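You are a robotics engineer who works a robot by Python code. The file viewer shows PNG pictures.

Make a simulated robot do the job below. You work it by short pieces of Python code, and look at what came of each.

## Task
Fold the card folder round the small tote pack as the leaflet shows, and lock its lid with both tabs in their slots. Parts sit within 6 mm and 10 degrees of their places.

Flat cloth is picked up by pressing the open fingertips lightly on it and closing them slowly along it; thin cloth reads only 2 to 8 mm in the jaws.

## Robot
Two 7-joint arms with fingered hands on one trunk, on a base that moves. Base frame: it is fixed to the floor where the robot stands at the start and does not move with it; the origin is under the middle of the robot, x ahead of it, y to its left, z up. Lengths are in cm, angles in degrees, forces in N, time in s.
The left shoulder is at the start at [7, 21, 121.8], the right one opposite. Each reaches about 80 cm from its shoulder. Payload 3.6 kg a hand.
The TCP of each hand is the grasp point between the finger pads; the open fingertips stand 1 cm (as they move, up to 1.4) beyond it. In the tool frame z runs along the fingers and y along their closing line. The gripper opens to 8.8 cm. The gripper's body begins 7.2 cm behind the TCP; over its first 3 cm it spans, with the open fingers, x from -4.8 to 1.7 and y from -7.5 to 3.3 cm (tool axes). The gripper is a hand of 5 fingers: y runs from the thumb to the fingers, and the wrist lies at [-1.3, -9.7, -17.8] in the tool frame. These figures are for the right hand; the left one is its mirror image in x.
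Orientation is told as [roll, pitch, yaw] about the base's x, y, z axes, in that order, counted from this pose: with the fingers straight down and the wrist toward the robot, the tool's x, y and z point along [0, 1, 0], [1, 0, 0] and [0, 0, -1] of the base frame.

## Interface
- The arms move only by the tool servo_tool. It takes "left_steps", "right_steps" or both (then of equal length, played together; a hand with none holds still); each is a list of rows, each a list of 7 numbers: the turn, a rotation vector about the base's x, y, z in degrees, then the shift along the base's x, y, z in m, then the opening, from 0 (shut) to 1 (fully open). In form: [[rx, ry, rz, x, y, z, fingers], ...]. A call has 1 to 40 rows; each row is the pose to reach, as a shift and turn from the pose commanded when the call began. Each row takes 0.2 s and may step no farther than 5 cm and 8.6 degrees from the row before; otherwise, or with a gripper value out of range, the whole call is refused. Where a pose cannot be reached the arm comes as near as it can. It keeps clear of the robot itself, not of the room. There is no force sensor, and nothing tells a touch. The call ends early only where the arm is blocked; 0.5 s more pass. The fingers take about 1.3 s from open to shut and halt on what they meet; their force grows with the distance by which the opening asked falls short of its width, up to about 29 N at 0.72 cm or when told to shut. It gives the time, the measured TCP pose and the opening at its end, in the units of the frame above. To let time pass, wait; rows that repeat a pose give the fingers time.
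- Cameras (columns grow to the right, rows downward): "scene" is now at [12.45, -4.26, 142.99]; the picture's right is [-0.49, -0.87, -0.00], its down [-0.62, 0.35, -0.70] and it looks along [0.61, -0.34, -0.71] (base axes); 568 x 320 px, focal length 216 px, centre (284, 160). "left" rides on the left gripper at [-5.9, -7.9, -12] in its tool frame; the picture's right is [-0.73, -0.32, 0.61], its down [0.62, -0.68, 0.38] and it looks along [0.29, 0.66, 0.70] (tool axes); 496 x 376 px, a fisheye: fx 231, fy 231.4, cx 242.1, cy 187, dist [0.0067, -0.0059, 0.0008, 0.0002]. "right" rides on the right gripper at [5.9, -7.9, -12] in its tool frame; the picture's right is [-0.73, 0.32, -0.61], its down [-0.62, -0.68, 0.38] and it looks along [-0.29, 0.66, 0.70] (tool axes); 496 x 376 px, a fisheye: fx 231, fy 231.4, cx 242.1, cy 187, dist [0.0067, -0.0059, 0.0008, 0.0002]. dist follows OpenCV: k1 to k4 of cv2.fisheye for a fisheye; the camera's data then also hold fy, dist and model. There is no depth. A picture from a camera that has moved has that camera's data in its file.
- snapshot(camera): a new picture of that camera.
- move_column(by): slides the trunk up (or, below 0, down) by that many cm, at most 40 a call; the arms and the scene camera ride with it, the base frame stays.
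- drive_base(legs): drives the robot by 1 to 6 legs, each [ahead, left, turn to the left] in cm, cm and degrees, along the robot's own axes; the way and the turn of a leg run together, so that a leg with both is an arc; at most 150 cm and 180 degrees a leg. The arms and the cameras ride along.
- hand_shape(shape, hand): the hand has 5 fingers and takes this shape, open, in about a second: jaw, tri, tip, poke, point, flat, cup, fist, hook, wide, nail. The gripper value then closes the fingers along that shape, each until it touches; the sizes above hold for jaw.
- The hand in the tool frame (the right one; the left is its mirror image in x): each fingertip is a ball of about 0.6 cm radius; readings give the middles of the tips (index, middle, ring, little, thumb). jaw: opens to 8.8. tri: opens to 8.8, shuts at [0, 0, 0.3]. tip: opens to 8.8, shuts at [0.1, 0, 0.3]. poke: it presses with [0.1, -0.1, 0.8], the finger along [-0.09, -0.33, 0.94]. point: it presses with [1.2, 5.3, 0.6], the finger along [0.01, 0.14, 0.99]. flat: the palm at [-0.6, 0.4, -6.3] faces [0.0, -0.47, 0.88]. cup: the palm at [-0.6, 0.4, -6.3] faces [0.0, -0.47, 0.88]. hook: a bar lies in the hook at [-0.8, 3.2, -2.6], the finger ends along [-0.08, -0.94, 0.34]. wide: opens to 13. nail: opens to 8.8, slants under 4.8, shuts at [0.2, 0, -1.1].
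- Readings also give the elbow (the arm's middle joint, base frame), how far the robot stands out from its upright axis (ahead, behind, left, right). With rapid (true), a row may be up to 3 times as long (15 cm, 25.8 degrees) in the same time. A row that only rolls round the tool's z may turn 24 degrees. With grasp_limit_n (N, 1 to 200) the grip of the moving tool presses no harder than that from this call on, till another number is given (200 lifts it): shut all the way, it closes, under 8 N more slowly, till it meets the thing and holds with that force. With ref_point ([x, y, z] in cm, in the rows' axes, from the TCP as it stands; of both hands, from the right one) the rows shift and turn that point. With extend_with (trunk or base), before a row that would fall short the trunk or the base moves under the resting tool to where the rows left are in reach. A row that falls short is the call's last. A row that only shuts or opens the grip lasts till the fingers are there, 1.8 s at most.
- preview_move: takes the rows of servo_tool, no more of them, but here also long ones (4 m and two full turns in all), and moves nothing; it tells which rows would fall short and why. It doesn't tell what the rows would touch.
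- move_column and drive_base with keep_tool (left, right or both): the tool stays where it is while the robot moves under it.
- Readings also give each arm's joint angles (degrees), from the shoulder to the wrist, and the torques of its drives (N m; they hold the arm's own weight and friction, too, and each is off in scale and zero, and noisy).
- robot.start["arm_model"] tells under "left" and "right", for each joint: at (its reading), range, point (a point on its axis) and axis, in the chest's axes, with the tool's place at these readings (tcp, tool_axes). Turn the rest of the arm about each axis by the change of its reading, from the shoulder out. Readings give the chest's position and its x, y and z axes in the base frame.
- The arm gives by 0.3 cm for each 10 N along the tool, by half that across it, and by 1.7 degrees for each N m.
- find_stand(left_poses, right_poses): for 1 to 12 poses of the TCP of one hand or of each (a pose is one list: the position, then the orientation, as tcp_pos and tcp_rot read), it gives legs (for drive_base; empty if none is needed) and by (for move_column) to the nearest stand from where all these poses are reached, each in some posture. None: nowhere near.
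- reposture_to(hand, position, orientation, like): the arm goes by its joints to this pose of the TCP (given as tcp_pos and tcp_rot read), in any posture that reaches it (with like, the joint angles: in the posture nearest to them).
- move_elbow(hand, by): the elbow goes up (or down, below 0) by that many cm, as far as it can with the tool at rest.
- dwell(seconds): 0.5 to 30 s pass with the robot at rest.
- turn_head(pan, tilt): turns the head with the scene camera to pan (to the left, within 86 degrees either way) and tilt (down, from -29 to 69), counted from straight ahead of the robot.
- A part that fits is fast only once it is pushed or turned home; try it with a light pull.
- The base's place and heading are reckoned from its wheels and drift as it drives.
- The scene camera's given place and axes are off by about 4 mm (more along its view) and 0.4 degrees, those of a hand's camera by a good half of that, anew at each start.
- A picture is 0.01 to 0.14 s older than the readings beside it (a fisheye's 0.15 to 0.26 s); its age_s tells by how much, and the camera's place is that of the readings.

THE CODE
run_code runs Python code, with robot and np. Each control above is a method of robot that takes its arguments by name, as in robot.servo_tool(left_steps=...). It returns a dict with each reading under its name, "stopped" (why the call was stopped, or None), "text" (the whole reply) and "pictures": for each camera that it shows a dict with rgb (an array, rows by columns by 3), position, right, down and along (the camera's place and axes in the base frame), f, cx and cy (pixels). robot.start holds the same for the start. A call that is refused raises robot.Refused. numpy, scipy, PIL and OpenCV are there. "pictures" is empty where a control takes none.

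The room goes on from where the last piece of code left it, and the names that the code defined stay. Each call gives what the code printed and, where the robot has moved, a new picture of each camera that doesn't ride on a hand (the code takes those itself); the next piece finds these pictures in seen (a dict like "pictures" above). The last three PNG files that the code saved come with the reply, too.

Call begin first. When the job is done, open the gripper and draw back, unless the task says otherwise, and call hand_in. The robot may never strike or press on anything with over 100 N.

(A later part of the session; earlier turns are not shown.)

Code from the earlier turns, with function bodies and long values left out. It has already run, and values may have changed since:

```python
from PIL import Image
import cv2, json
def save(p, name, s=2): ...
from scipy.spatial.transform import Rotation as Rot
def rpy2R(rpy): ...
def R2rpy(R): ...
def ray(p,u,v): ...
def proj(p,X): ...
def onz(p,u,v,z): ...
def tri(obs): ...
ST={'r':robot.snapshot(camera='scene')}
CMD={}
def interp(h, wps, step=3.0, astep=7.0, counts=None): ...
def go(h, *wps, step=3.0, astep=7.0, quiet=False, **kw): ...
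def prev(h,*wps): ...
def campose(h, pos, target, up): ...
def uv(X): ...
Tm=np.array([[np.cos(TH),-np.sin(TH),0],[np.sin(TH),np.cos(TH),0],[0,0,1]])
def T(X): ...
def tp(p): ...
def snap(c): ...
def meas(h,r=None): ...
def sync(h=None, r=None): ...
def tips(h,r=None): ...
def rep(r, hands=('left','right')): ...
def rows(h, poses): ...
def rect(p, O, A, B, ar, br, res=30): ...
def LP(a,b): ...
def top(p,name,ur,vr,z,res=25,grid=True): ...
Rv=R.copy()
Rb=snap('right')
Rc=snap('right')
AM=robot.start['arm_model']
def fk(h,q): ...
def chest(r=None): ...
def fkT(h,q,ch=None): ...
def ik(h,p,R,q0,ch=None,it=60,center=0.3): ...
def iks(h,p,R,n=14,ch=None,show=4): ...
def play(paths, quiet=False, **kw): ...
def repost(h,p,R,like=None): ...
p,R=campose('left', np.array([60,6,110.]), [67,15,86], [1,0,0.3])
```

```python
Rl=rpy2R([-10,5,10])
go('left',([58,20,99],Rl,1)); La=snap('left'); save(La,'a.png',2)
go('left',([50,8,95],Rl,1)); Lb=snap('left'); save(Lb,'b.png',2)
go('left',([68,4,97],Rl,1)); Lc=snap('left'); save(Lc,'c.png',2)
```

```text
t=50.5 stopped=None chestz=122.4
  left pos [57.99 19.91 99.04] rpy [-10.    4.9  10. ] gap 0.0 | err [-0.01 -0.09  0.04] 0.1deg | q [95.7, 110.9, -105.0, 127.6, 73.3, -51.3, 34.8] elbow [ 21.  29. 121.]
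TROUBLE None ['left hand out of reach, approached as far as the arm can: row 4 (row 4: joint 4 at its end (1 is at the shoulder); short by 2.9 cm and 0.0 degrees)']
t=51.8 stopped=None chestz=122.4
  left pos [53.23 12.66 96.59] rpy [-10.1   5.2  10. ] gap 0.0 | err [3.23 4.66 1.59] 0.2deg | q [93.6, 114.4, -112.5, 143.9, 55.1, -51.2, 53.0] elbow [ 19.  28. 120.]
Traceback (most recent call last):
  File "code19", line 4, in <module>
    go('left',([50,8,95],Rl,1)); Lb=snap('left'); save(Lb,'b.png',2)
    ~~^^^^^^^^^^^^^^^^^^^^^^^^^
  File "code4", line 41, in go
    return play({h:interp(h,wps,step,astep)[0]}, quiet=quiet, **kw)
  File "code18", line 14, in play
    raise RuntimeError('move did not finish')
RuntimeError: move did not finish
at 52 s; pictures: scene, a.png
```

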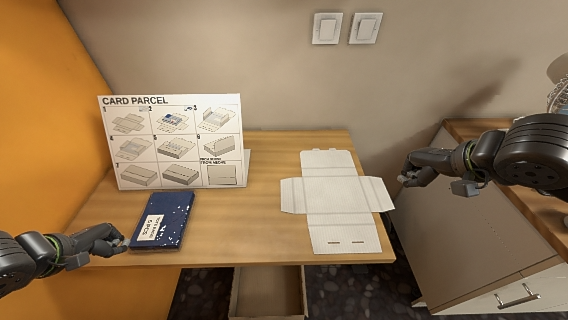

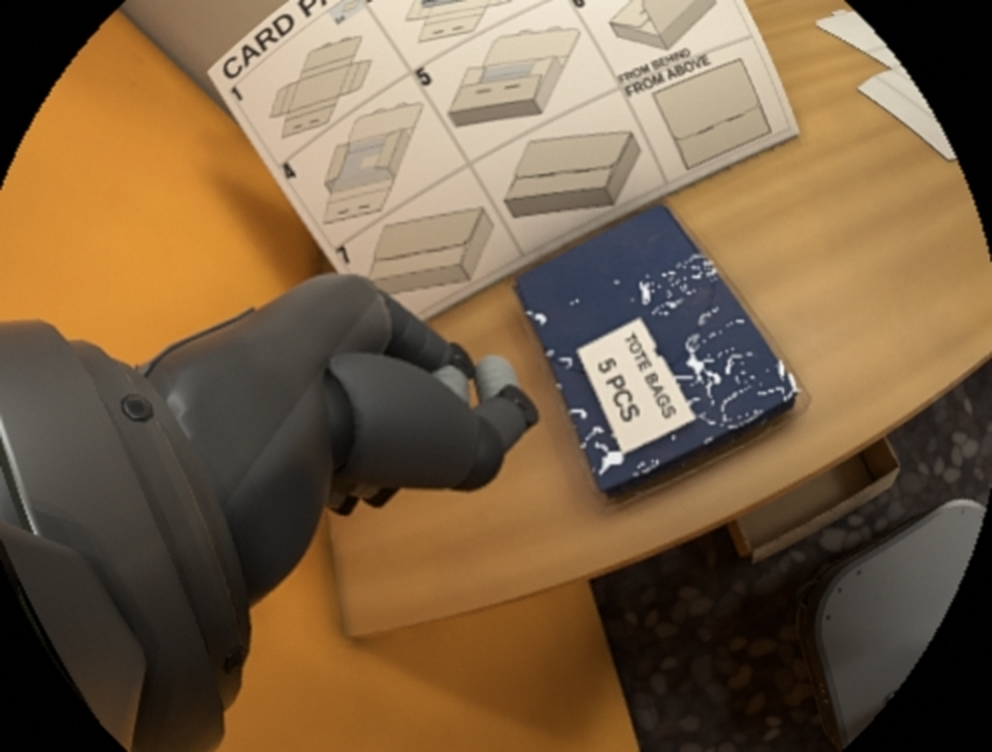

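```python
Lb=snap('left'); save(Lb,'b.png',2)
go('left',([70,8,96],rpy2R([-10,15,20]),1)); Lc=snap('left'); save(Lc,'c.png',2)
ims=[top(p,None,(54,82),(1,24),87.9,res=22) for p in (La,Lb,Lc)]
Image.fromarray(np.hstack(ims)).save('a.png')
print([p['position'] for p in (La,Lb,Lc)])
```

```text
t=53.6 stopped=None chestz=122.2
  left pos [70.01  7.72 95.84] rpy [-9.8 15.2 19.9] gap 0.0 | err [ 0.01 -0.28 -0.16] 0.3deg | q [95.2, 71.4, -109.4, 113.7, 67.3, -59.6, 74.1] elbow [ 41.  27. 122.]
[array([ 51.94,  14.95, 112.69]), array([ 47.32,   7.87, 110.16]), array([ 67.4 ,   2.61, 110.43])]
at 54 s; pictures: scene, b.png, c.png, a.png
```

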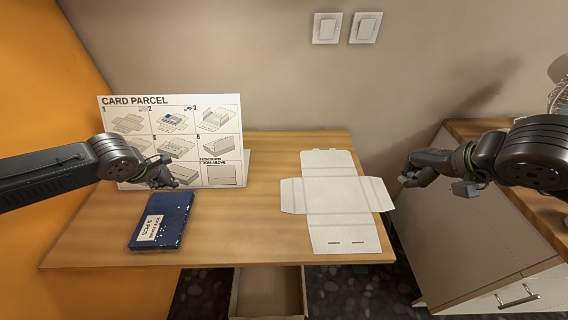

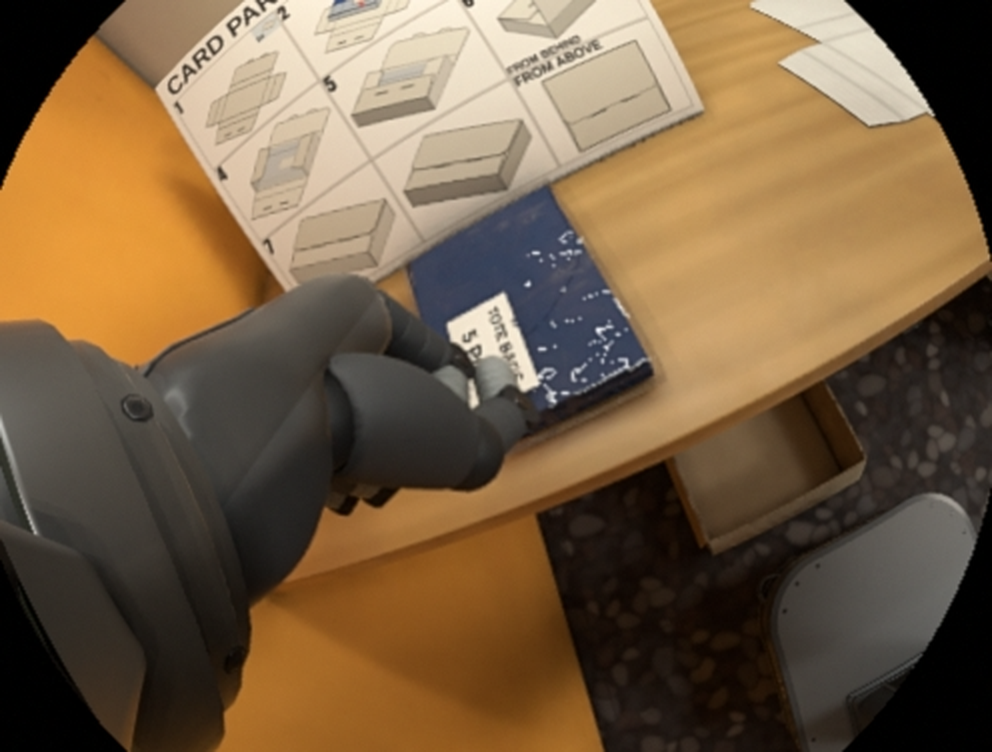

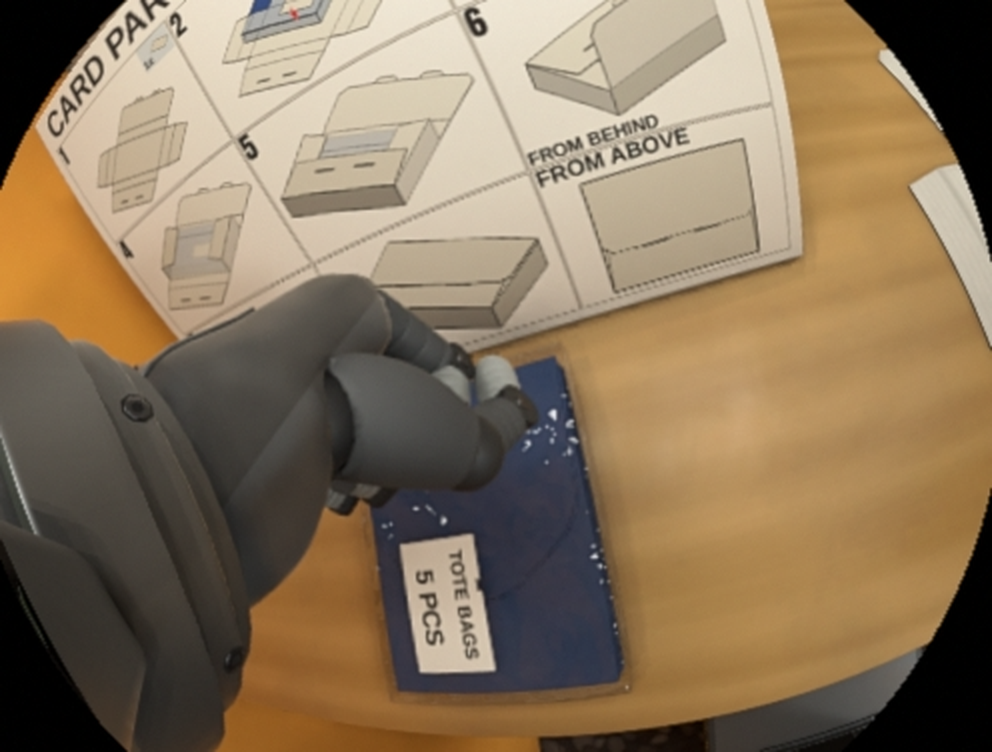

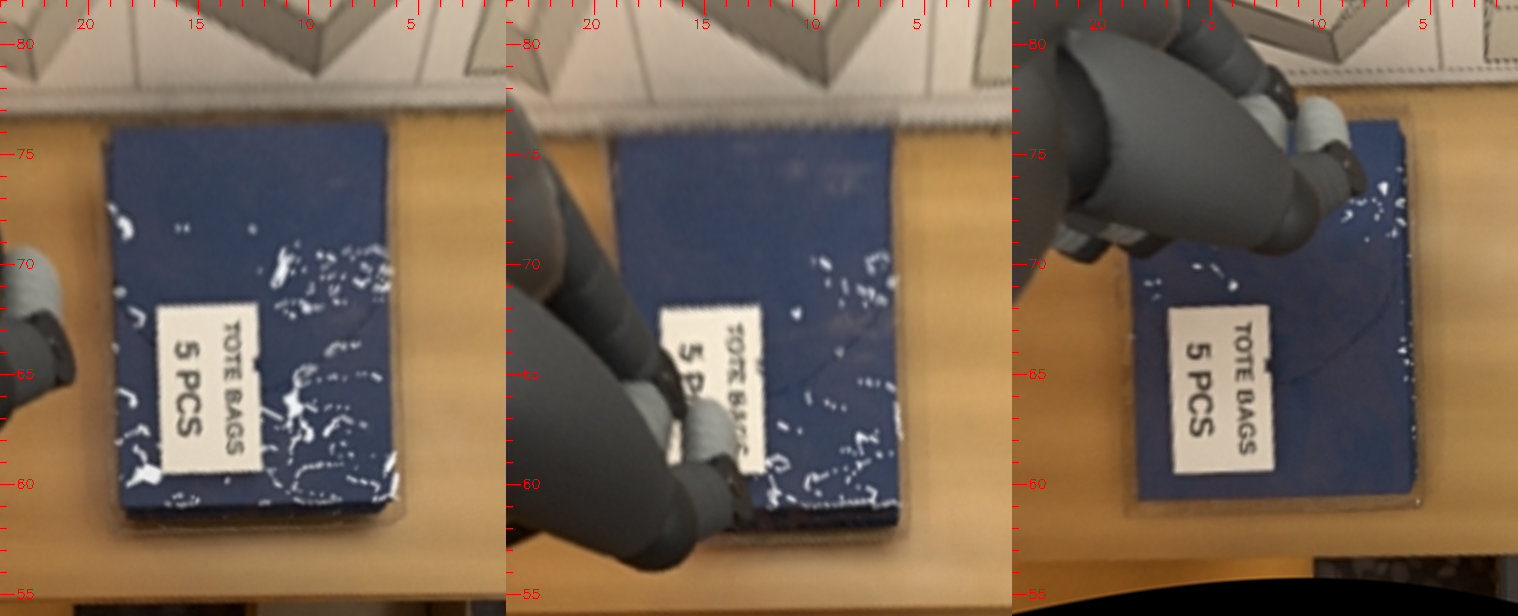

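```python
go('left',([66,-8,96],rpy2R([0,0,-20]),1))
r=robot.hand_shape(shape='poke',hand='left'); ST['r']=r; print(r['left_fingertips'])
r=robot.hand_shape(shape='poke',hand='right'); ST['r']=r; print(r['right_fingertips'])
sync()
def probe(h,z0,z1,dz=0.15,lim=0.25):
    p=CMD[h][0].copy(); p[2]=z0; go(h,(p,None,None),quiet=True,step=2)
    e0=meas(h)[0][2]-z0; t0=tips(h)[0][2]-z0
    for z in np.arange(z0-dz,z1,-dz):
        p[2]=z; r=go(h,(p.copy(),None,None),quiet=True)
        e=meas(h)[0][2]-z; t=tips(h)[0]
        print('cmd %.2f tcp %.2f err %.2f tip %s'%(z,meas(h)[0][2],e,t), r[h+'_fingertips'][0], r[h+'_joint torques'])
        if t[2]-z-t0>lim+0.1: break
probe('left',87.4,85.2)
go('left',([66,-8,92],None,1))
```

```text
t=56.2 stopped=None chestz=122.2
  left pos [66.28 -8.3  95.87] rpy [ -0.3   0.1 -20.2] gap 0.0 | err [ 0.28 -0.3  -0.13] 0.4deg | q [93.9, 56.2, -112.6, 131.4, 42.0, -57.1, 72.0] elbow [ 48.  23. 122.]
[[-0.16, 0.56, 0.43], [0.85, -0.27, -3.48], [2.07, -0.56, -4.13], [3.25, -0.74, -4.63], [-0.92, 0.06, -3.21]]
[[0.18, 0.42, 0.35], [-0.73, -0.39, -3.5], [-2.1, -0.49, -4.16], [-3.3, -0.67, -4.5], [1.16, 0.06, -3.22]]
cmd 87.25 tcp 87.08 err -0.17 tip [66.12 -8.1  86.9 ] [-0.12, -0.01, 0.18] [8.55, 0.02, 5.32, 0.2, -0.47, 0.49, 0.01]
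cmd 87.10 tcp 87.15 err 0.05 tip [66.12 -8.03 86.97] [-0.12, -0.01, 0.18] [8.69, 1.1, 5.49, 0.11, -0.45, 0.5, 0.01]
cmd 86.95 tcp 86.84 err -0.11 tip [66.07 -8.17 86.66] [-0.12, -0.01, 0.18] [8.69, -0.05, 5.45, 0.2, -0.46, 0.48, 0.02]
cmd 86.80 tcp 86.82 err 0.02 tip [66.06 -8.19 86.64] [-0.12, -0.01, 0.18] [8.64, 0.15, 5.44, 0.18, -0.45, 0.41, 0.02]
cmd 86.65 tcp 86.56 err -0.09 tip [66.12 -8.   86.38] [-0.12, -0.01, 0.18] [8.62, 0.27, 5.34, 0.12, -0.45, 0.49, 0.02]
cmd 86.50 tcp 86.36 err -0.14 tip [66.27 -8.17 86.18] [-0.12, -0.01, 0.18] [8.63, 1.02, 5.3, 0.67, -0.47, 0.51, -0.02]
cmd 86.35 tcp 86.24 err -0.11 tip [66.19 -8.16 86.06] [-0.12, -0.01, 0.18] [8.58, 0.14, 5.4, 0.31, -0.47, 0.45, 0.04]
cmd 86.20 tcp 86.14 err -0.06 tip [66.15 -8.1  85.96] [-0.12, -0.01, 0.18] [8.5, 0.08, 5.43, 0.38, -0.46, 0.47, 0.03]
cmd 86.05 tcp 86.03 err -0.02 tip [66.01 -8.17 85.85] [-0.12, -0.01, 0.18] [8.6, 0.26, 5.27, 0.12, -0.44, 0.45, 0.04]
cmd 85.90 tcp 85.85 err -0.05 tip [66.02 -8.07 85.67] [-0.12, -0.01, 0.18] [8.53, 1.39, 5.3, 0.36, -0.4, 0.45, 0.0]
cmd 85.75 tcp 85.84 err 0.09 tip [65.83 -8.14 85.7 ] [-0.25, -0.19, 0.14] [7.49, -0.07, 4.03, 0.55, 0.01, 0.46, -0.02]
cmd 85.60 tcp 85.85 err 0.25 tip [65.85 -8.14 85.71] [-0.25, -0.19, 0.14] [6.15, -0.37, 3.51, 0.0, 0.07, 0.51, -0.02]
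cmd 85.45 tcp 85.96 err 0.51 tip [65.92 -8.21 85.82] [-0.25, -0.19, 0.14] [4.96, -0.71, 2.34, 0.08, 0.28, 0.67, -0.06]
t=69.3 stopped=None chestz=122.3
  left pos [65.76 -7.76 91.99] rpy [  0.1   0.1 -20.2] gap 0.0 | err [-0.24  0.24 -0.01] 0.3deg | q [88.1, 55.6, -114.8, 129.4, 33.6, -55.2, 75.2] elbow [ 48.  23. 120.]
at 69 s; pictures: scene
```

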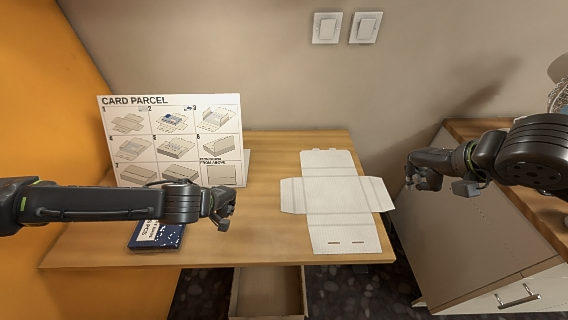

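```python
ZT=85.1
go('left',([66,-4,97],None,1),quiet=True)
r=robot.hand_shape(shape='jaw',hand='left'); ST['r']=r; print(r['left_fingertips'])
def chk(h,wps,step=3,show=True):
    q=np.array(ST['r'][h+'_joint angles'],float); worst=999
    path,ns=interp(h,wps,step,8); idx=set(np.cumsum(ns)-1)
    for i,(p,R,g) in enumerate(path):
        q,e,m,pts=ik(h,p,R,q,it=16); worst=min(worst,m)
        if (i in idx and show) or e>0.3: print('  ',i,p,np.round(R2rpy(R)),'e %.2f margin %.0f'%(e,m),np.round(q),'elb',np.round(pts[3]),'wr',np.round(pts[5]))
    return worst
W=[([67.9,12.4,95],rpy2R([0,0,-70]),1),([67.9,12.4,88.5],None,1),([66,6,88.5],None,1),([65.5,-3,88.5],rpy2R([0,0,18]),1)]
chk('left',W); pv=prev('left',*W)
```

```text
[[-0.48, 4.65, 0.23], [0.94, 4.34, 0.44], [2.32, 4.46, 0.23], [3.67, 3.92, -1.22], [-0.01, -4.73, 0.21]]
   6 [67.9 12.4 95. ] [  0.   0. -70.] e 0.00 margin 22 [ 63.  77. -76.  95. 116. -59. -64.] elb [ 38.  28. 119.] wr [ 66.  22. 113.]
   9 [67.9 12.4 88.5] [  0.   0. -70.] e 0.00 margin 27 [ 51.  72. -70.  90. 115. -54. -69.] elb [ 39.  27. 116.] wr [ 66.  22. 106.]
   12 [66.   6.  88.5] [  0.   0. -70.] e 0.00 margin 32 [ 46.  72. -66. 102. 103. -49. -54.] elb [ 38.  27. 115.] wr [ 64.  16. 106.]
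   23 [65.5 -3.  88.5] [ 0.  0. 18.] e 3.25 margin 0 [ 58.  54. -89. 127.  23. -81.  97.] elb [ 46.  22. 112.] wr [ 56.  -5. 106.]
every row is in reach
left fingertips at the last pose, as now bent (base frame): [[64.1, -28.2, 88.2], [64.4, -26.8, 88.2], [64.5, -25.4, 88.5], [64.4, -24.1, 90.1], [54.3, -27.0, 88.4]]
at 72 s; pictures: scene
```

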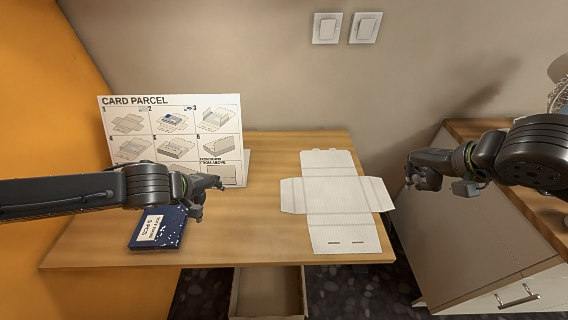

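```python
def force(h,r0,r1=None,pt=None):
    # force on the hand (table axes) from the change of torques, for a contact at pt
    r1=r1 or ST['r']; p,R,pts,axs=fkT(h,r1[h+'_joint angles']); pt=p if pt is None else pt
    J=np.cross(axs,(pt-pts)/100); dt=np.array(r1[h+'_joint torques'])-np.array(r0[h+'_joint torques'])
    w=1/np.array([0.3,0.5,0.2,0.2,0.04,0.04,0.03])
    return -np.linalg.lstsq(J*w[:,None],dt*w,rcond=None)[0]
def settle(h,p=None,R=None,tol=0.12,n=2):
    # make the commanded pose match the measured one in free air
    p=CMD[h][0].copy() if p is None else np.array(p,float); R=CMD[h][1].copy() if R is None else R
    for i in range(n):
        sync(h)
        if np.linalg.norm(CMD[h][0]-p)<tol and Rot.from_matrix(R@CMD[h][1].T).magnitude()<0.006: break
        go(h,(p,R,None),quiet=True)
def press(h,z0,z1,dz=0.15,F=4,verbose=True):
    p=CMD[h][0].copy(); p[2]=z0; r0=go(h,(p.copy(),None,None),quiet=True,step=1.5)
    for z in np.arange(z0-dz,z1-1e-6,-dz):
        p[2]=z; r=go(h,(p.copy(),None,None),quiet=True); f=force(h,r0)
        if verbose: print('cmd %.2f tcp %.2f'%(z,meas(h)[0][2]),'F',f,'tipz',tips(h)[:,2])
        if f[2]>F: break
    return r0
Rp=rpy2R([0,0,-88])
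go('left',([66,6,96],rpy2R([0,0,-60]),0.9),([67.9,12.4,94],Rp,0.9),([67.9,12.4,90.5],Rp,0.9))
settle('left'); print(tips('left'))
r0=press('left',89.3,88.0,F=5)
save(snap('left'),'left.png',2)
```

```text
t=77.3 stopped=None chestz=122.4
  left pos [67.5  12.6  90.29] rpy [  0.   -0.5 -88. ] gap 7.96 | err [-0.4   0.2  -0.21] 0.5deg | q [88.1, 68.9, -114.4, 84.3, 134.5, -59.2, -93.8] elbow [ 42.  27. 121.]
[[67.56  7.78 90.39]
 [68.93  7.95 90.24]
 [70.35  7.98 90.65]
 [71.59  7.99 92.06]
 [67.68 17.01 90.34]]
cmd 89.15 tcp 89.26 F [-0.21  0.36 -0.09] tipz [89.02 88.87 89.28 90.69 88.97]
cmd 89.00 tcp 89.00 F [-0.22  0.28  0.7 ] tipz [88.76 88.61 89.02 90.43 88.71]
cmd 88.85 tcp 89.08 F [0.01 0.37 0.13] tipz [88.84 88.69 89.1  90.51 88.79]
cmd 88.70 tcp 88.91 F [-0.37  0.43  0.17] tipz [88.67 88.52 88.93 90.34 88.62]
cmd 88.55 tcp 88.77 F [-0.47  0.35  1.71] tipz [88.53 88.38 88.79 90.2  88.48]
cmd 88.40 tcp 88.72 F [-0.19  0.21  4.97] tipz [88.5  88.35 88.76 90.17 88.41]
cmd 88.25 tcp 88.70 F [-0.49  0.12  8.05] tipz [88.51 88.36 88.77 90.18 88.36]
at 83 s; pictures: scene, left.png
```

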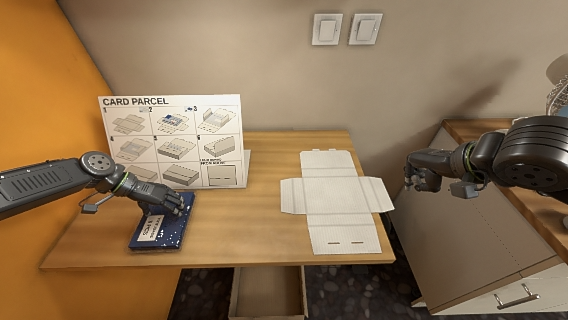

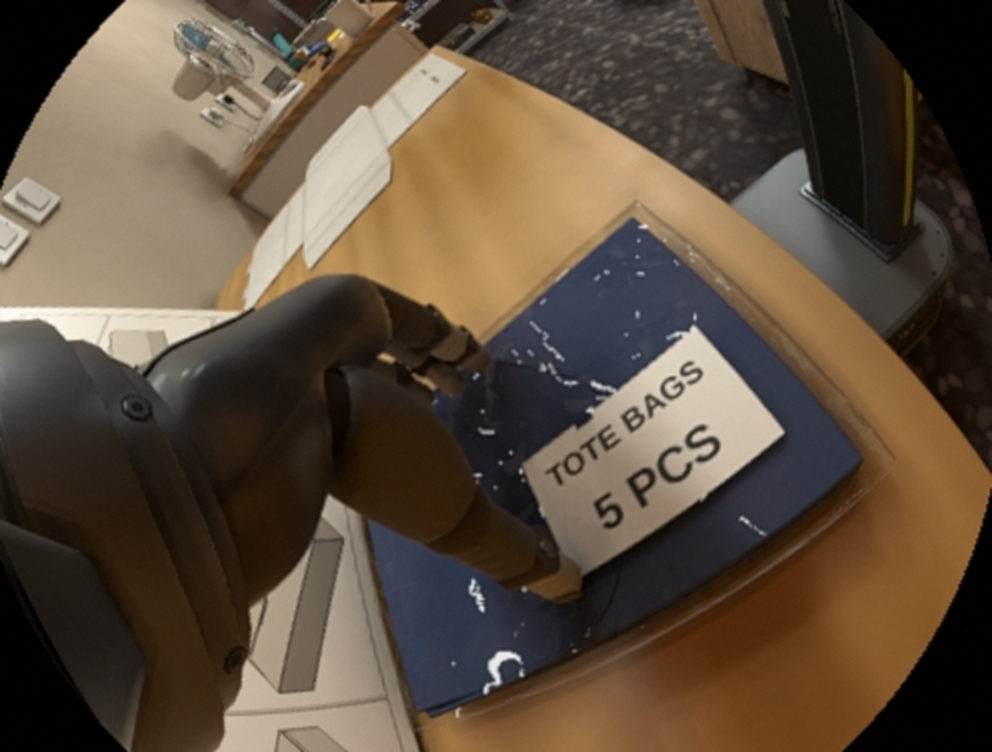

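```python
go('left',([65.8,7,88.3],None,None),step=0.8)
print(force('left',r0)); save(snap('left'),'left.png',2)
```

```text
t=84.8 stopped=None chestz=121.8
  left pos [65.84  7.29 88.51] rpy [  0.3   0.2 -88. ] gap 7.88 | err [0.04 0.29 0.21] 0.4deg | q [91.5, 67.7, -120.5, 95.5, 130.4, -48.8, -85.1] elbow [ 43.  26. 121.]
[0.08 2.62 3.02]
at 85 s; pictures: scene, left.png
```

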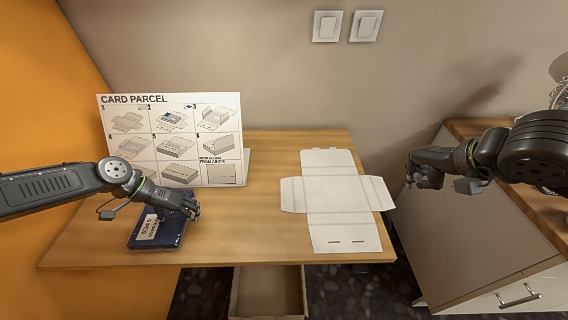

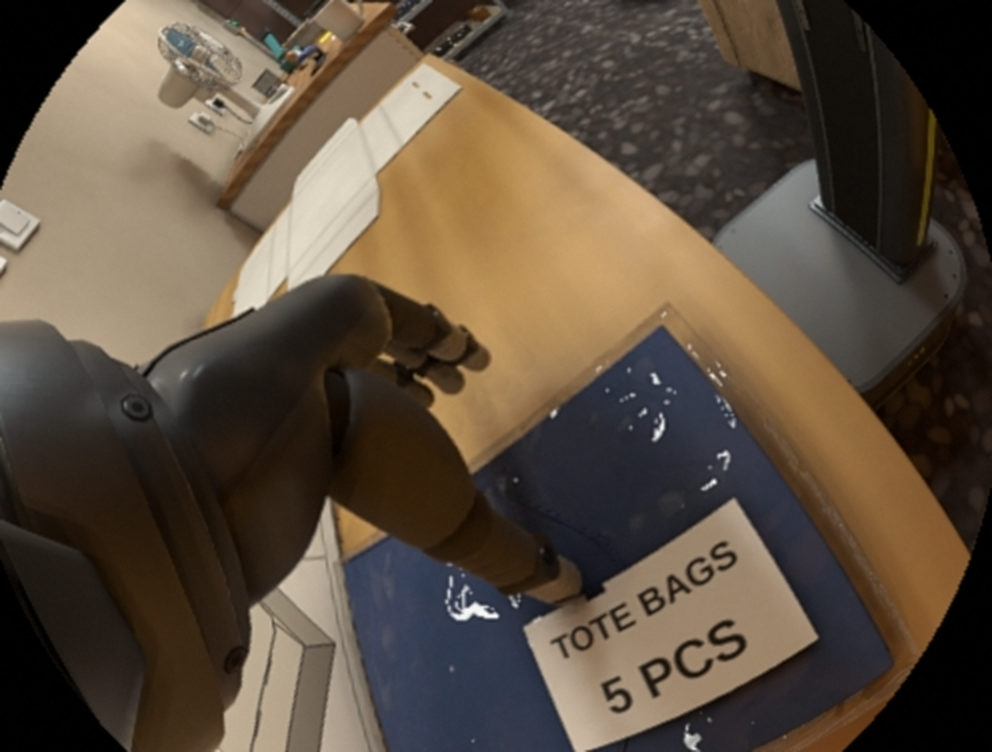

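```python
go('left',([65.8,7,96],None,1),([68,-6,100],rpy2R([0,0,-50]),1),quiet=True)
go('right',([62,-30,100],rpy2R([0,0,0]),1),quiet=True)
out=[]
def shape(h,s):
    r=robot.hand_shape(shape=s,hand=h); ST['r']=r; CMD[h][2]=1.0; return r
def grip(h,g,n=3,**kw):
    p,R,_=CMD[h]; return play({h:[(p,R,g)]*n},quiet=True,**kw)
def crop(p,X,w=60,s=5):
    c=proj(p,X); x,y=int(c[0]),int(c[1]); im=Image.fromarray(p['rgb']).crop((x-w,y-w,x+w,y+w)); return np.array(im.resize((2*w*s,2*w*s),Image.LANCZOS))
for s in ('tip','nail'):
    shape('right',s)
    for g in (1,0.45,0.1):
        r=grip('right',g); print(s,g,r['right_finger_gap'],r['right_fingertips'])
        p=snap('left'); out.append(crop(p,CMD['right'][0]+[0,0,4],62,4))
Image.fromarray(np.vstack([np.hstack(out[:3]),np.hstack(out[3:])])).save('a.png')
save(snap('right'),'right.png',2)
```

```text
tip 1 8.41 [[-0.07, 4.61, 0.28], [-0.62, -0.25, -3.97], [-2.09, -0.63, -4.76], [-3.0, -0.68, -5.21], [-0.03, -5.08, 0.09]]
tip 0.45 3.87 [[-0.08, 2.59, 0.35], [-0.62, -0.19, -4.02], [-2.08, -0.66, -4.62], [-3.0, -0.68, -5.21], [0.0, -2.62, 0.27]]
tip 0.1 0.76 [[0.1, 0.95, 0.29], [-0.62, -0.19, -4.02], [-2.07, -0.62, -4.71], [-3.0, -0.68, -5.21], [0.02, -1.07, 0.29]]
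nail 1 8.41 [[-0.01, 4.54, 0.25], [-0.62, -0.19, -4.02], [-2.07, -0.62, -4.71], [-3.0, -0.68, -5.21], [0.04, -5.05, 0.1]]
nail 0.45 3.98 [[0.15, 2.58, -1.06], [-0.76, -0.27, -3.91], [-2.18, -0.54, -4.62], [-3.0, -0.68, -5.21], [0.03, -2.67, -1.21]]
nail 0.1 0.94 [[0.25, 1.1, -1.02], [-0.72, -0.25, -4.03], [-2.18, -0.54, -4.62], [-3.02, -0.73, -5.18], [0.19, -1.08, -0.99]]
at 99 s; pictures: scene, a.png, right.png
```

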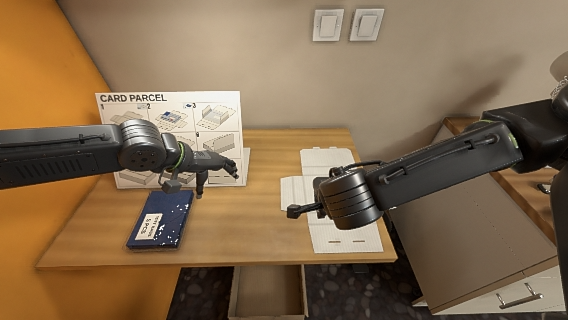

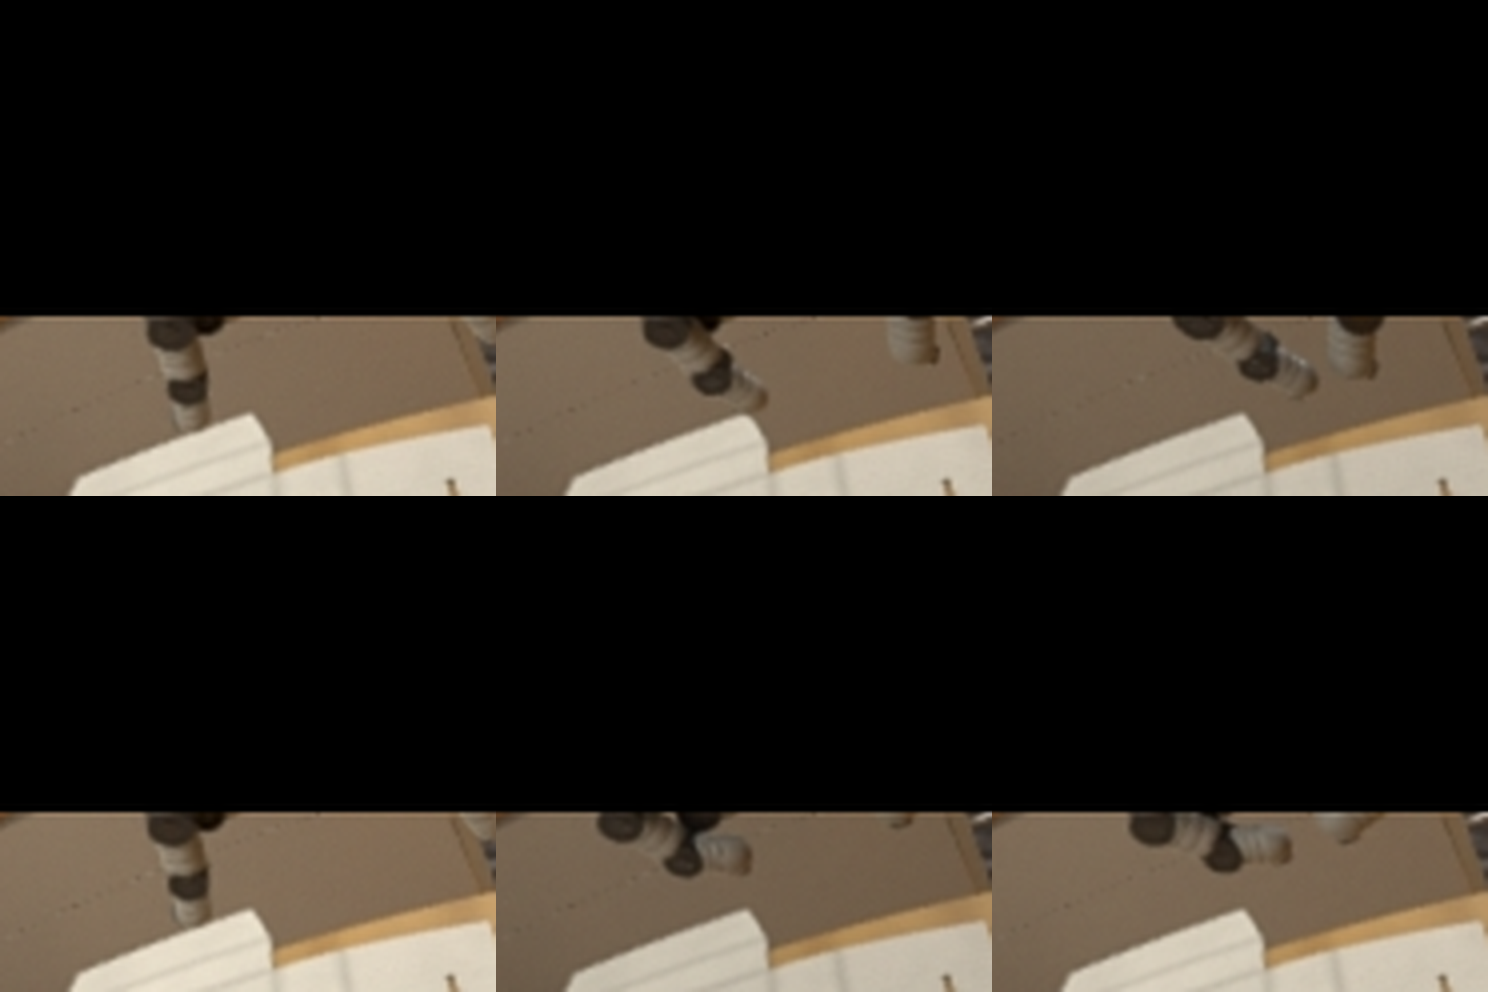

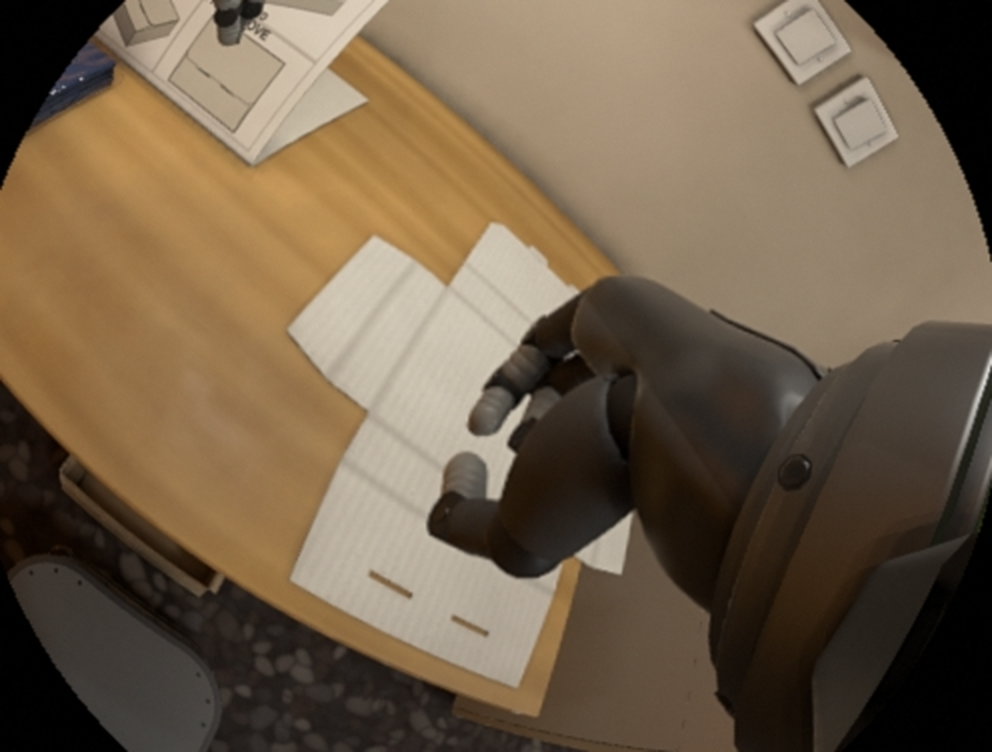

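```python
go('right',([62.2,-18.5,104.5],rpy2R([25,0,16]),0.45))
out=[]
for s,g in (('nail',0.45),('nail',0.05),('tip',0.45),('tip',0.0),('poke',1),('jaw',0.0)):
    if ST['r']['right_shape']!=s: shape('right',s)
    r=grip('right',g); print(s,g,r['right_finger_gap'],r['right_fingertips'])
    p=snap('left'); P,Rr=meas('right')
    im=rect(p,P,-Rr[:,1],-Rr[:,2],(-6,6),(-2.5,9.5),42).copy()
    for t in r['right_fingertips']:
        cv2.circle(im,(int((6-t[1])*42),int((9.5+t[2])*42)),25,(255,0,0),1)
    out.append(im)
Image.fromarray(np.vstack([np.hstack(out[:3]),np.hstack(out[3:])])).save('a.png')
```

```text
t=101.0 stopped=None chestz=121.6
  right pos [ 62.01 -18.4  104.56] rpy [24.8  0.3 15.9] gap 3.88 | err [-0.19  0.1   0.06] 0.4deg | q [104.3, 33.4, -107.2, 131.9, 50.8, -53.0, 108.1] elbow [ 55. -58. 128.]
nail 0.45 3.9 [[0.06, 2.65, -1.06], [-0.72, -0.25, -4.03], [-2.18, -0.54, -4.62], [-3.02, -0.73, -5.18], [-0.05, -2.61, -1.12]]
nail 0.05 0.52 [[0.28, 0.86, -1.1], [-0.8, -0.24, -3.9], [-2.18, -0.54, -4.62], [-3.02, -0.73, -5.18], [0.26, -0.92, -1.2]]
tip 0.45 3.63 [[0.08, 2.53, 0.25], [-0.8, -0.3, -3.85], [-2.03, -0.51, -4.7], [-3.11, -0.7, -5.17], [-0.01, -2.49, 0.38]]
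tip 0.0 0.0 [[0.39, -1.36, -0.33], [-0.75, -0.27, -4.3], [-2.05, -0.48, -5.13], [-3.07, -0.6, -5.65], [-0.43, 0.68, -0.19]]
poke 1 0.0 [[0.24, 0.13, 0.27], [-0.84, -0.3, -3.87], [-2.15, -0.62, -4.71], [-3.17, -0.68, -5.21], [0.49, -0.33, -3.48]]
jaw 0.0 0.0 [[0.49, -0.09, 0.19], [-0.88, 0.4, 0.26], [-2.27, 0.14, 0.02], [-3.58, 0.42, -0.97], [-0.2, 0.26, -0.02]]
at 117 s; pictures: scene, a.png
```

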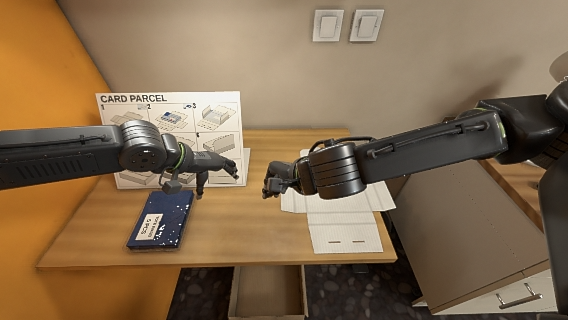

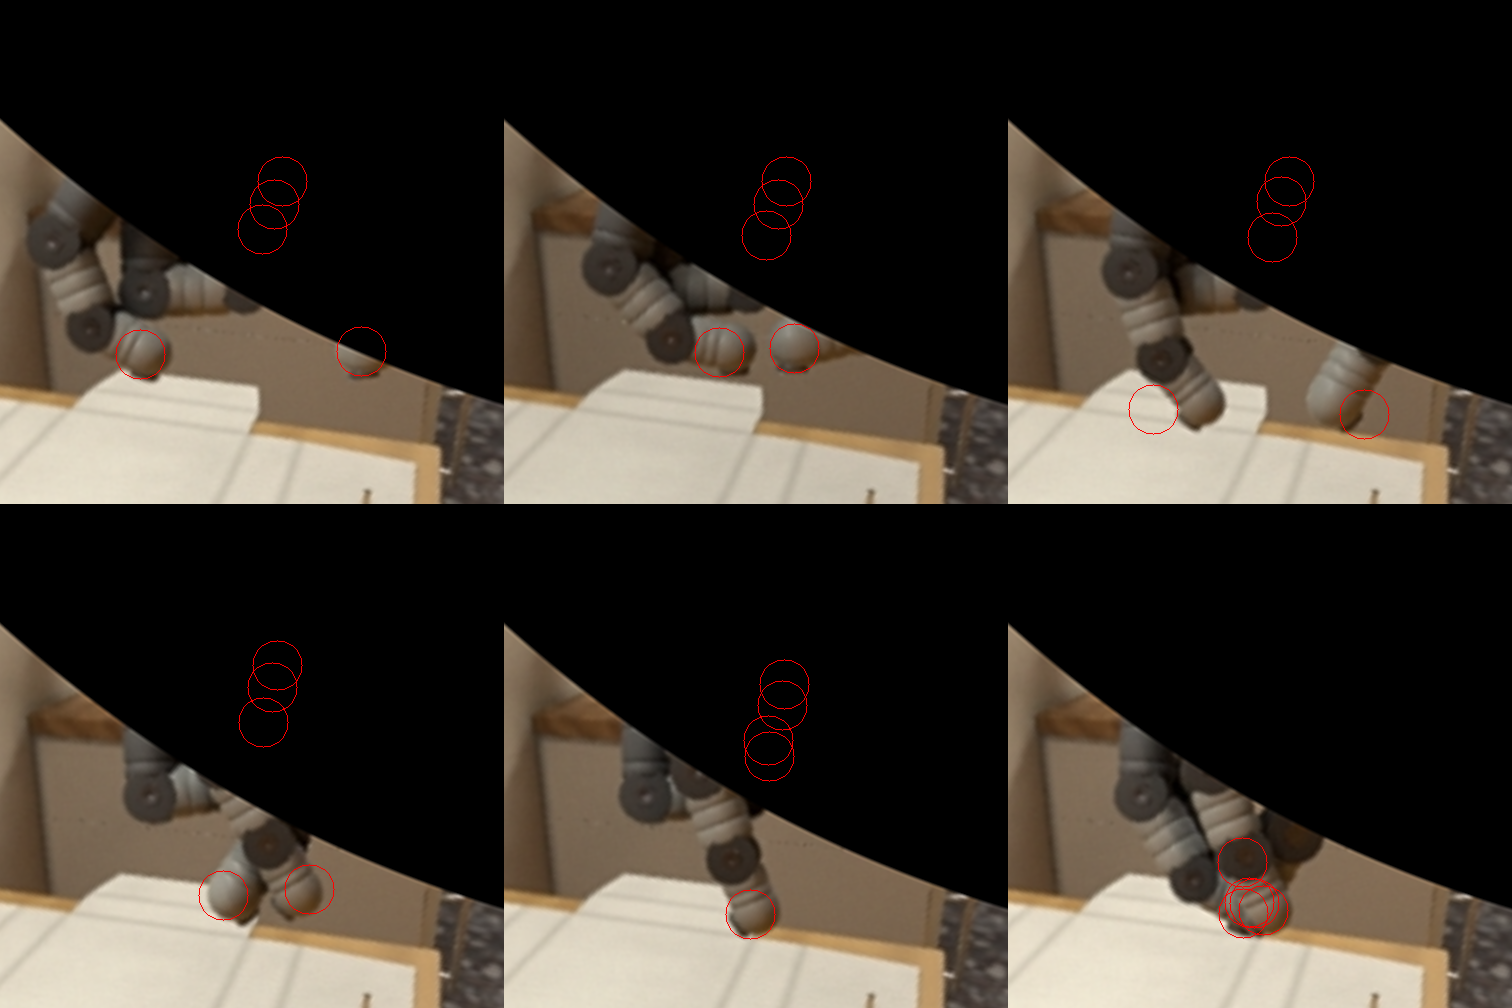

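```python
def Rz(a): return Rot.from_euler('z',a,degrees=True).as_matrix()
def Ry(a): return Rot.from_euler('y',a,degrees=True).as_matrix()
def Rx(a): return Rot.from_euler('x',a,degrees=True).as_matrix()
go('right',([64,-26,100],rpy2R([20,0,10]),1),quiet=True)
shape('right','tip'); grip('right',1)
go('left',([66,20,100],rpy2R([0,-10,-20]),1),quiet=True)
shape('left','poke')
La=snap('left'); top(La,'a.png',(54,82),(1,24),87.8,res=35)
PC=np.array([67.9,12.4,86.5]); PA=2.0
def pk(c,a,gapL=0,gapR=0):
    Rr=Rz(a)@rpy2R([20,0,0]); pr=np.array(c)+Rz(a)@[0,-(6.7+0.6+gapR),0]-Rr@[0,-0.23,0.19]
    Rl=Rz(a)@rpy2R([0,-25,-85]); pl=np.array(c)+Rz(a)@[0,(6.7+0.6+gapL),0]-Rl@[-0.12,0,0.18]
    return (pl,Rl,1),(pr,Rr,1)
seq=[pk(PC+[0,0,7],PA,1.5,1.5),pk(PC,PA,1.5,1.5),pk([65,2,87],10),pk([64,-7,87],45),pk([63.5,-11,87],90)]
print('left'); chk('left',[s[0] for s in seq]); print('right'); chk('right',[s[1] for s in seq])
pv=prev('left',*[s[0] for s in seq]); pv=prev('right',*[s[1] for s in seq])
```

```text
left
   7 [67.51 21.14 94.37] [ -1. -23. -76.] e 1.09 margin 0 [  47.   71.  -60.   60.  145.  -81. -103.] elb [ 39.  28. 115.] wr [ 65.  37. 107.]
   8 [67.7  21.28 93.66] [  0. -25. -83.] e 7.70 margin 0 [  55.   66.  -68.   49.  146.  -81. -110.] elb [ 41.  26. 115.] wr [ 67.  38. 106.]
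   9 [67.7  21.28 91.33] [  0. -25. -83.] e 7.69 margin 0 [  55.   64.  -71.   45.  148.  -81. -114.] elb [ 42.  25. 114.] wr [ 67.  38. 104.]
   10 [67.7  21.28 89.  ] [  0. -25. -83.] e 8.41 margin 0 [  54.   60.  -72.   39.  148.  -81. -118.] elb [ 43.  24. 112.] wr [ 67.  38. 101.]
   11 [67.7  21.28 86.66] [  0. -25. -83.] e 10.00 margin 0 [  53.   56.  -72.   31.  147.  -81. -121.] elb [ 45.  23. 111.] wr [67. 38. 99.]
   12 [66.93 18.89 86.76] [  0. -25. -81.] e 2.78 margin 0 [  44.   62.  -62.   50.  145.  -81. -115.] elb [ 41.  25. 111.] wr [66. 35. 99.]
   16 [63.83  9.29 87.16] [ -0. -25. -75.] e 0.00 margin 18 [  7.  64. -24.  87. 131. -63. -94.] elb [ 33.  26. 108.] wr [61. 25. 99.]
   21 [58.86 -1.7  87.16] [ -0. -25. -40.] e 0.00 margin 16 [-29.  54.  -6. 128.  56. -22. -17.] elb [ 22.  24. 105.] wr [47. 10. 99.]
   27 [ 56.11 -10.89  87.16] [ -0. -25.   5.] e 0.00 margin 8 [-38.  -2. -23. 136. -42. -43.  29.] elb [12. -3. 96.] wr [ 40. -11.  99.]
right
   10 [68.44  3.55 93.68] [20.  0.  2.] e 0.00 margin 9 [ 75. -14. -98.  76.  37. -67. 106.] elb [ 57. -33. 114.] wr [ 59.  -4. 110.]
   13 [68.44  3.55 86.68] [20.  0.  2.] e 0.00 margin 9 [ 60. -14. -93.  67.  23. -64. 100.] elb [ 54. -32. 108.] wr [ 59.  -4. 103.]
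   16 [66.51 -5.21 87.18] [20. -0. 10.] e 0.00 margin 16 [ 58.   6. -91.  93.  23. -65.  94.] elb [ 55. -43. 106.] wr [ 58. -14. 103.]
   21 [ 69.37 -12.05  87.18] [20.  0. 45.] e 0.00 margin 41 [ 63.  19. -88.  87.  65. -40.  31.] elb [ 55. -50. 109.] wr [ 68. -24. 103.]
   27 [ 70.86 -10.77  87.18] [20.  0. 90.] e 0.00 margin 13 [ 65.  -2. -79.  44. 106. -68. -50.] elb [ 56. -39. 110.] wr [ 78. -20. 103.]
left hand would fall short: row 1, 2 (row 1: joint 5, 6 at its end (1 is at the shoulder); short by 0.5 cm and 5.0 degrees; another posture of the arm reaches the last pose; with extend_with the robot looks for a place from which the rows are in reach)
left fingertips at the last pose, as now bent (base frame): [[48.4, -31.7, 87.2], [46.3, -30.2, 90.4], [46.2, -28.7, 91.0], [46.3, -27.5, 91.2], [46.4, -31.9, 90.2]]
every row is in reach
right fingertips at the last pose, as now bent (base frame): [[63.3, -32.2, 86.9], [63.3, -37.9, 90.6], [64.5, -38.7, 90.7], [65.5, -39.2, 90.9], [59.5, -41.4, 87.0]]
at 125 s; pictures: scene, a.png
```

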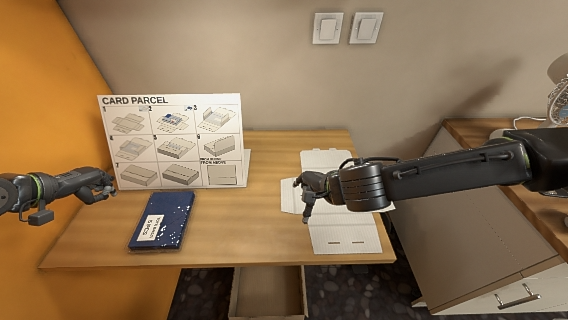

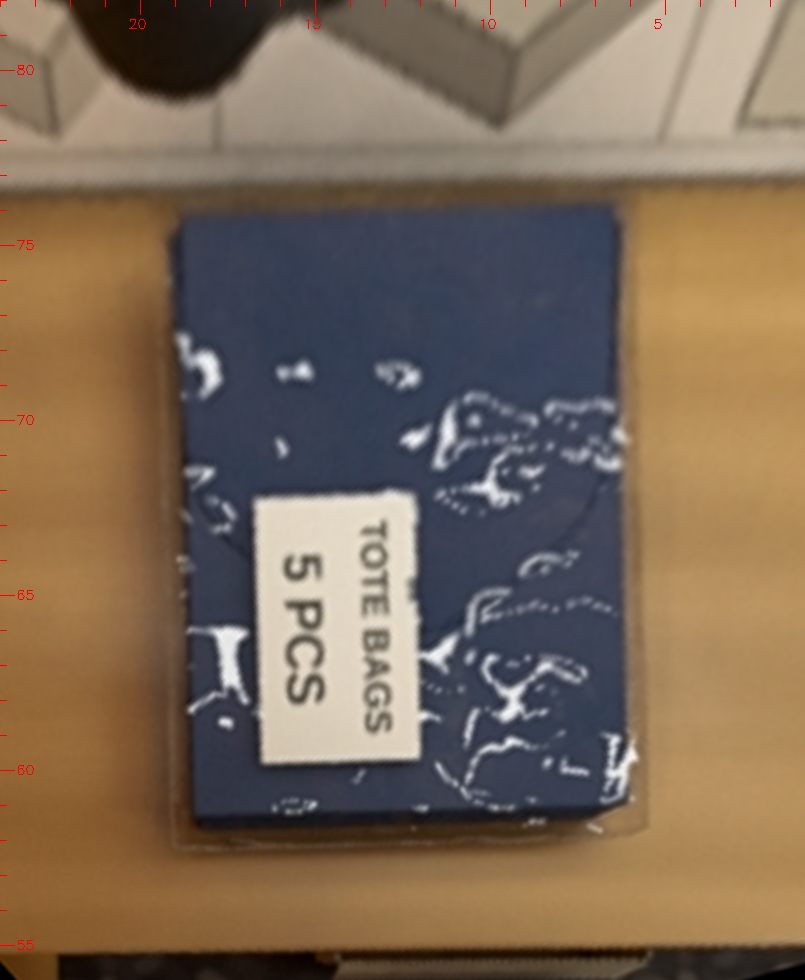

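```python
PC=np.array([67.5,12.35,86.5]); PA=1.4
def pk(c,a,gapL=0,gapR=0):
    Rr=Rz(a)@rpy2R([20,0,0]); pr=np.array(c)+Rz(a)@[0,-(6.75+0.6+gapR),0]-Rr@[0,-0.23,0.19]
    Rl=Rz(a)@Rx(-22)@Rz(-a)@rpy2R([0,-5,-10]); pl=np.array(c)+Rz(a)@[0,(6.75+0.6+gapL),0]-Rl@[-0.12,0,0.18]
    return (pl,Rl,1),(pr,Rr,1)
seq=[pk(PC+[0,0,7],PA,1.5,1.5),pk(PC,PA,1.5,1.5),pk([65,2,87],10),pk([64.5,-7,87],45),pk([64.5,-11,87],90)]
print('left'); chk('left',[s[0] for s in seq])
pv=prev('left',*[s[0] for s in seq]); 
def go2(wl,wr,step=3.0,astep=7.0,quiet=False,**kw):
    nl=interp('left',wl,step,astep)[1]; nr=interp('right',wr,step,astep)[1]; ns=[max(a,b) for a,b in zip(nl,nr)]
    return play({'left':interp('left',wl,counts=ns)[0],'right':interp('right',wr,counts=ns)[0]},quiet=quiet,**kw)
if 'every row' in pv['text']:
    go2([seq[0][0]],[seq[0][1]])
    s=pk(PC+[0,0,2.5],PA,1.5,1.5); go2([s[0]],[s[1]],quiet=True); settle('left'); settle('right')
    print(tips('left'),tips('right'))
    save(snap('left'),'left.png',2); save(snap('right'),'right.png',2)
```

```text
left
   2 [67.29 21.38 93.62] [-22.  -9.  -7.] e 0.00 margin 26 [  76.   92. -103.   96.  138.  -25.  -37.] elb [ 30.  30. 121.] wr [ 56.  31. 108.]
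   5 [67.29 21.38 86.62] [-22.  -9.  -7.] e 0.00 margin 7 [ 38.  85. -74.  88. 157. -20. -59.] elb [ 33.  30. 118.] wr [ 56.  31. 101.]
   9 [64.43 11.81 87.02] [-21. -11.  -7.] e 0.34 margin 34 [ 39.  87. -81. 110. 109.   0. -11.] elb [ 32.  30. 119.] wr [ 53.  21. 101.]
   10 [63.72  9.42 87.12] [-21. -12.  -7.] e 0.00 margin 6 [  62.   87. -105.  115.  158.    7.  -60.] elb [ 32.  30. 119.] wr [ 52.  18. 101.]
   14 [59.26 -1.64 87.14] [-13. -23.  -7.] e 0.00 margin 10 [ 39.  77. -94. 134. 144.  46. -65.] elb [ 35.  28. 114.] wr [44.  6. 99.]
   18 [ 57.09 -10.88  87.17] [  4. -27. -11.] e 0.00 margin 7 [   8.   48.  -69.  137.  142.   72. -106.] elb [ 33.  20. 100.] wr [41. -8. 99.]
every row is in reach
left fingertips at the last pose, as now bent (base frame): [[49.2, -32.1, 87.2], [47.4, -30.4, 90.4], [47.6, -28.9, 91.1], [48.0, -27.8, 91.4], [47.0, -32.0, 90.1]]
t=127.5 stopped=None chestz=122.3
  left pos [67.27 21.47 93.65] rpy [-21.3  -8.7  -7.3] gap 0.01 | err [-0.01  0.1   0.03] 0.6deg | q [104.0, 93.5, -128.6, 97.0, 132.7, -26.0, -32.3] elbow [ 29.  30. 121.]
  right pos [67.77  3.65 93.71] rpy [19.6  0.2  1.6] gap 8.31 | err [-0.17  0.21  0.03] 0.5deg | q [73.6, -13.9, -96.2, 76.9, 35.2, -70.4, 106.4] elbow [ 57. -33. 114.]
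[[67.43 20.96 89.17]
 [66.91 23.56 92.61]
 [66.82 25.   92.56]
 [66.75 26.12 92.8 ]
 [66.8  22.11 92.63]] [[72.91  3.72 88.98]
 [67.57  1.38 92.64]
 [67.4  -0.03 92.7 ]
 [67.33 -1.17 93.04]
 [62.86  3.45 89.08]]
at 132 s; pictures: scene, left.png, right.png
```

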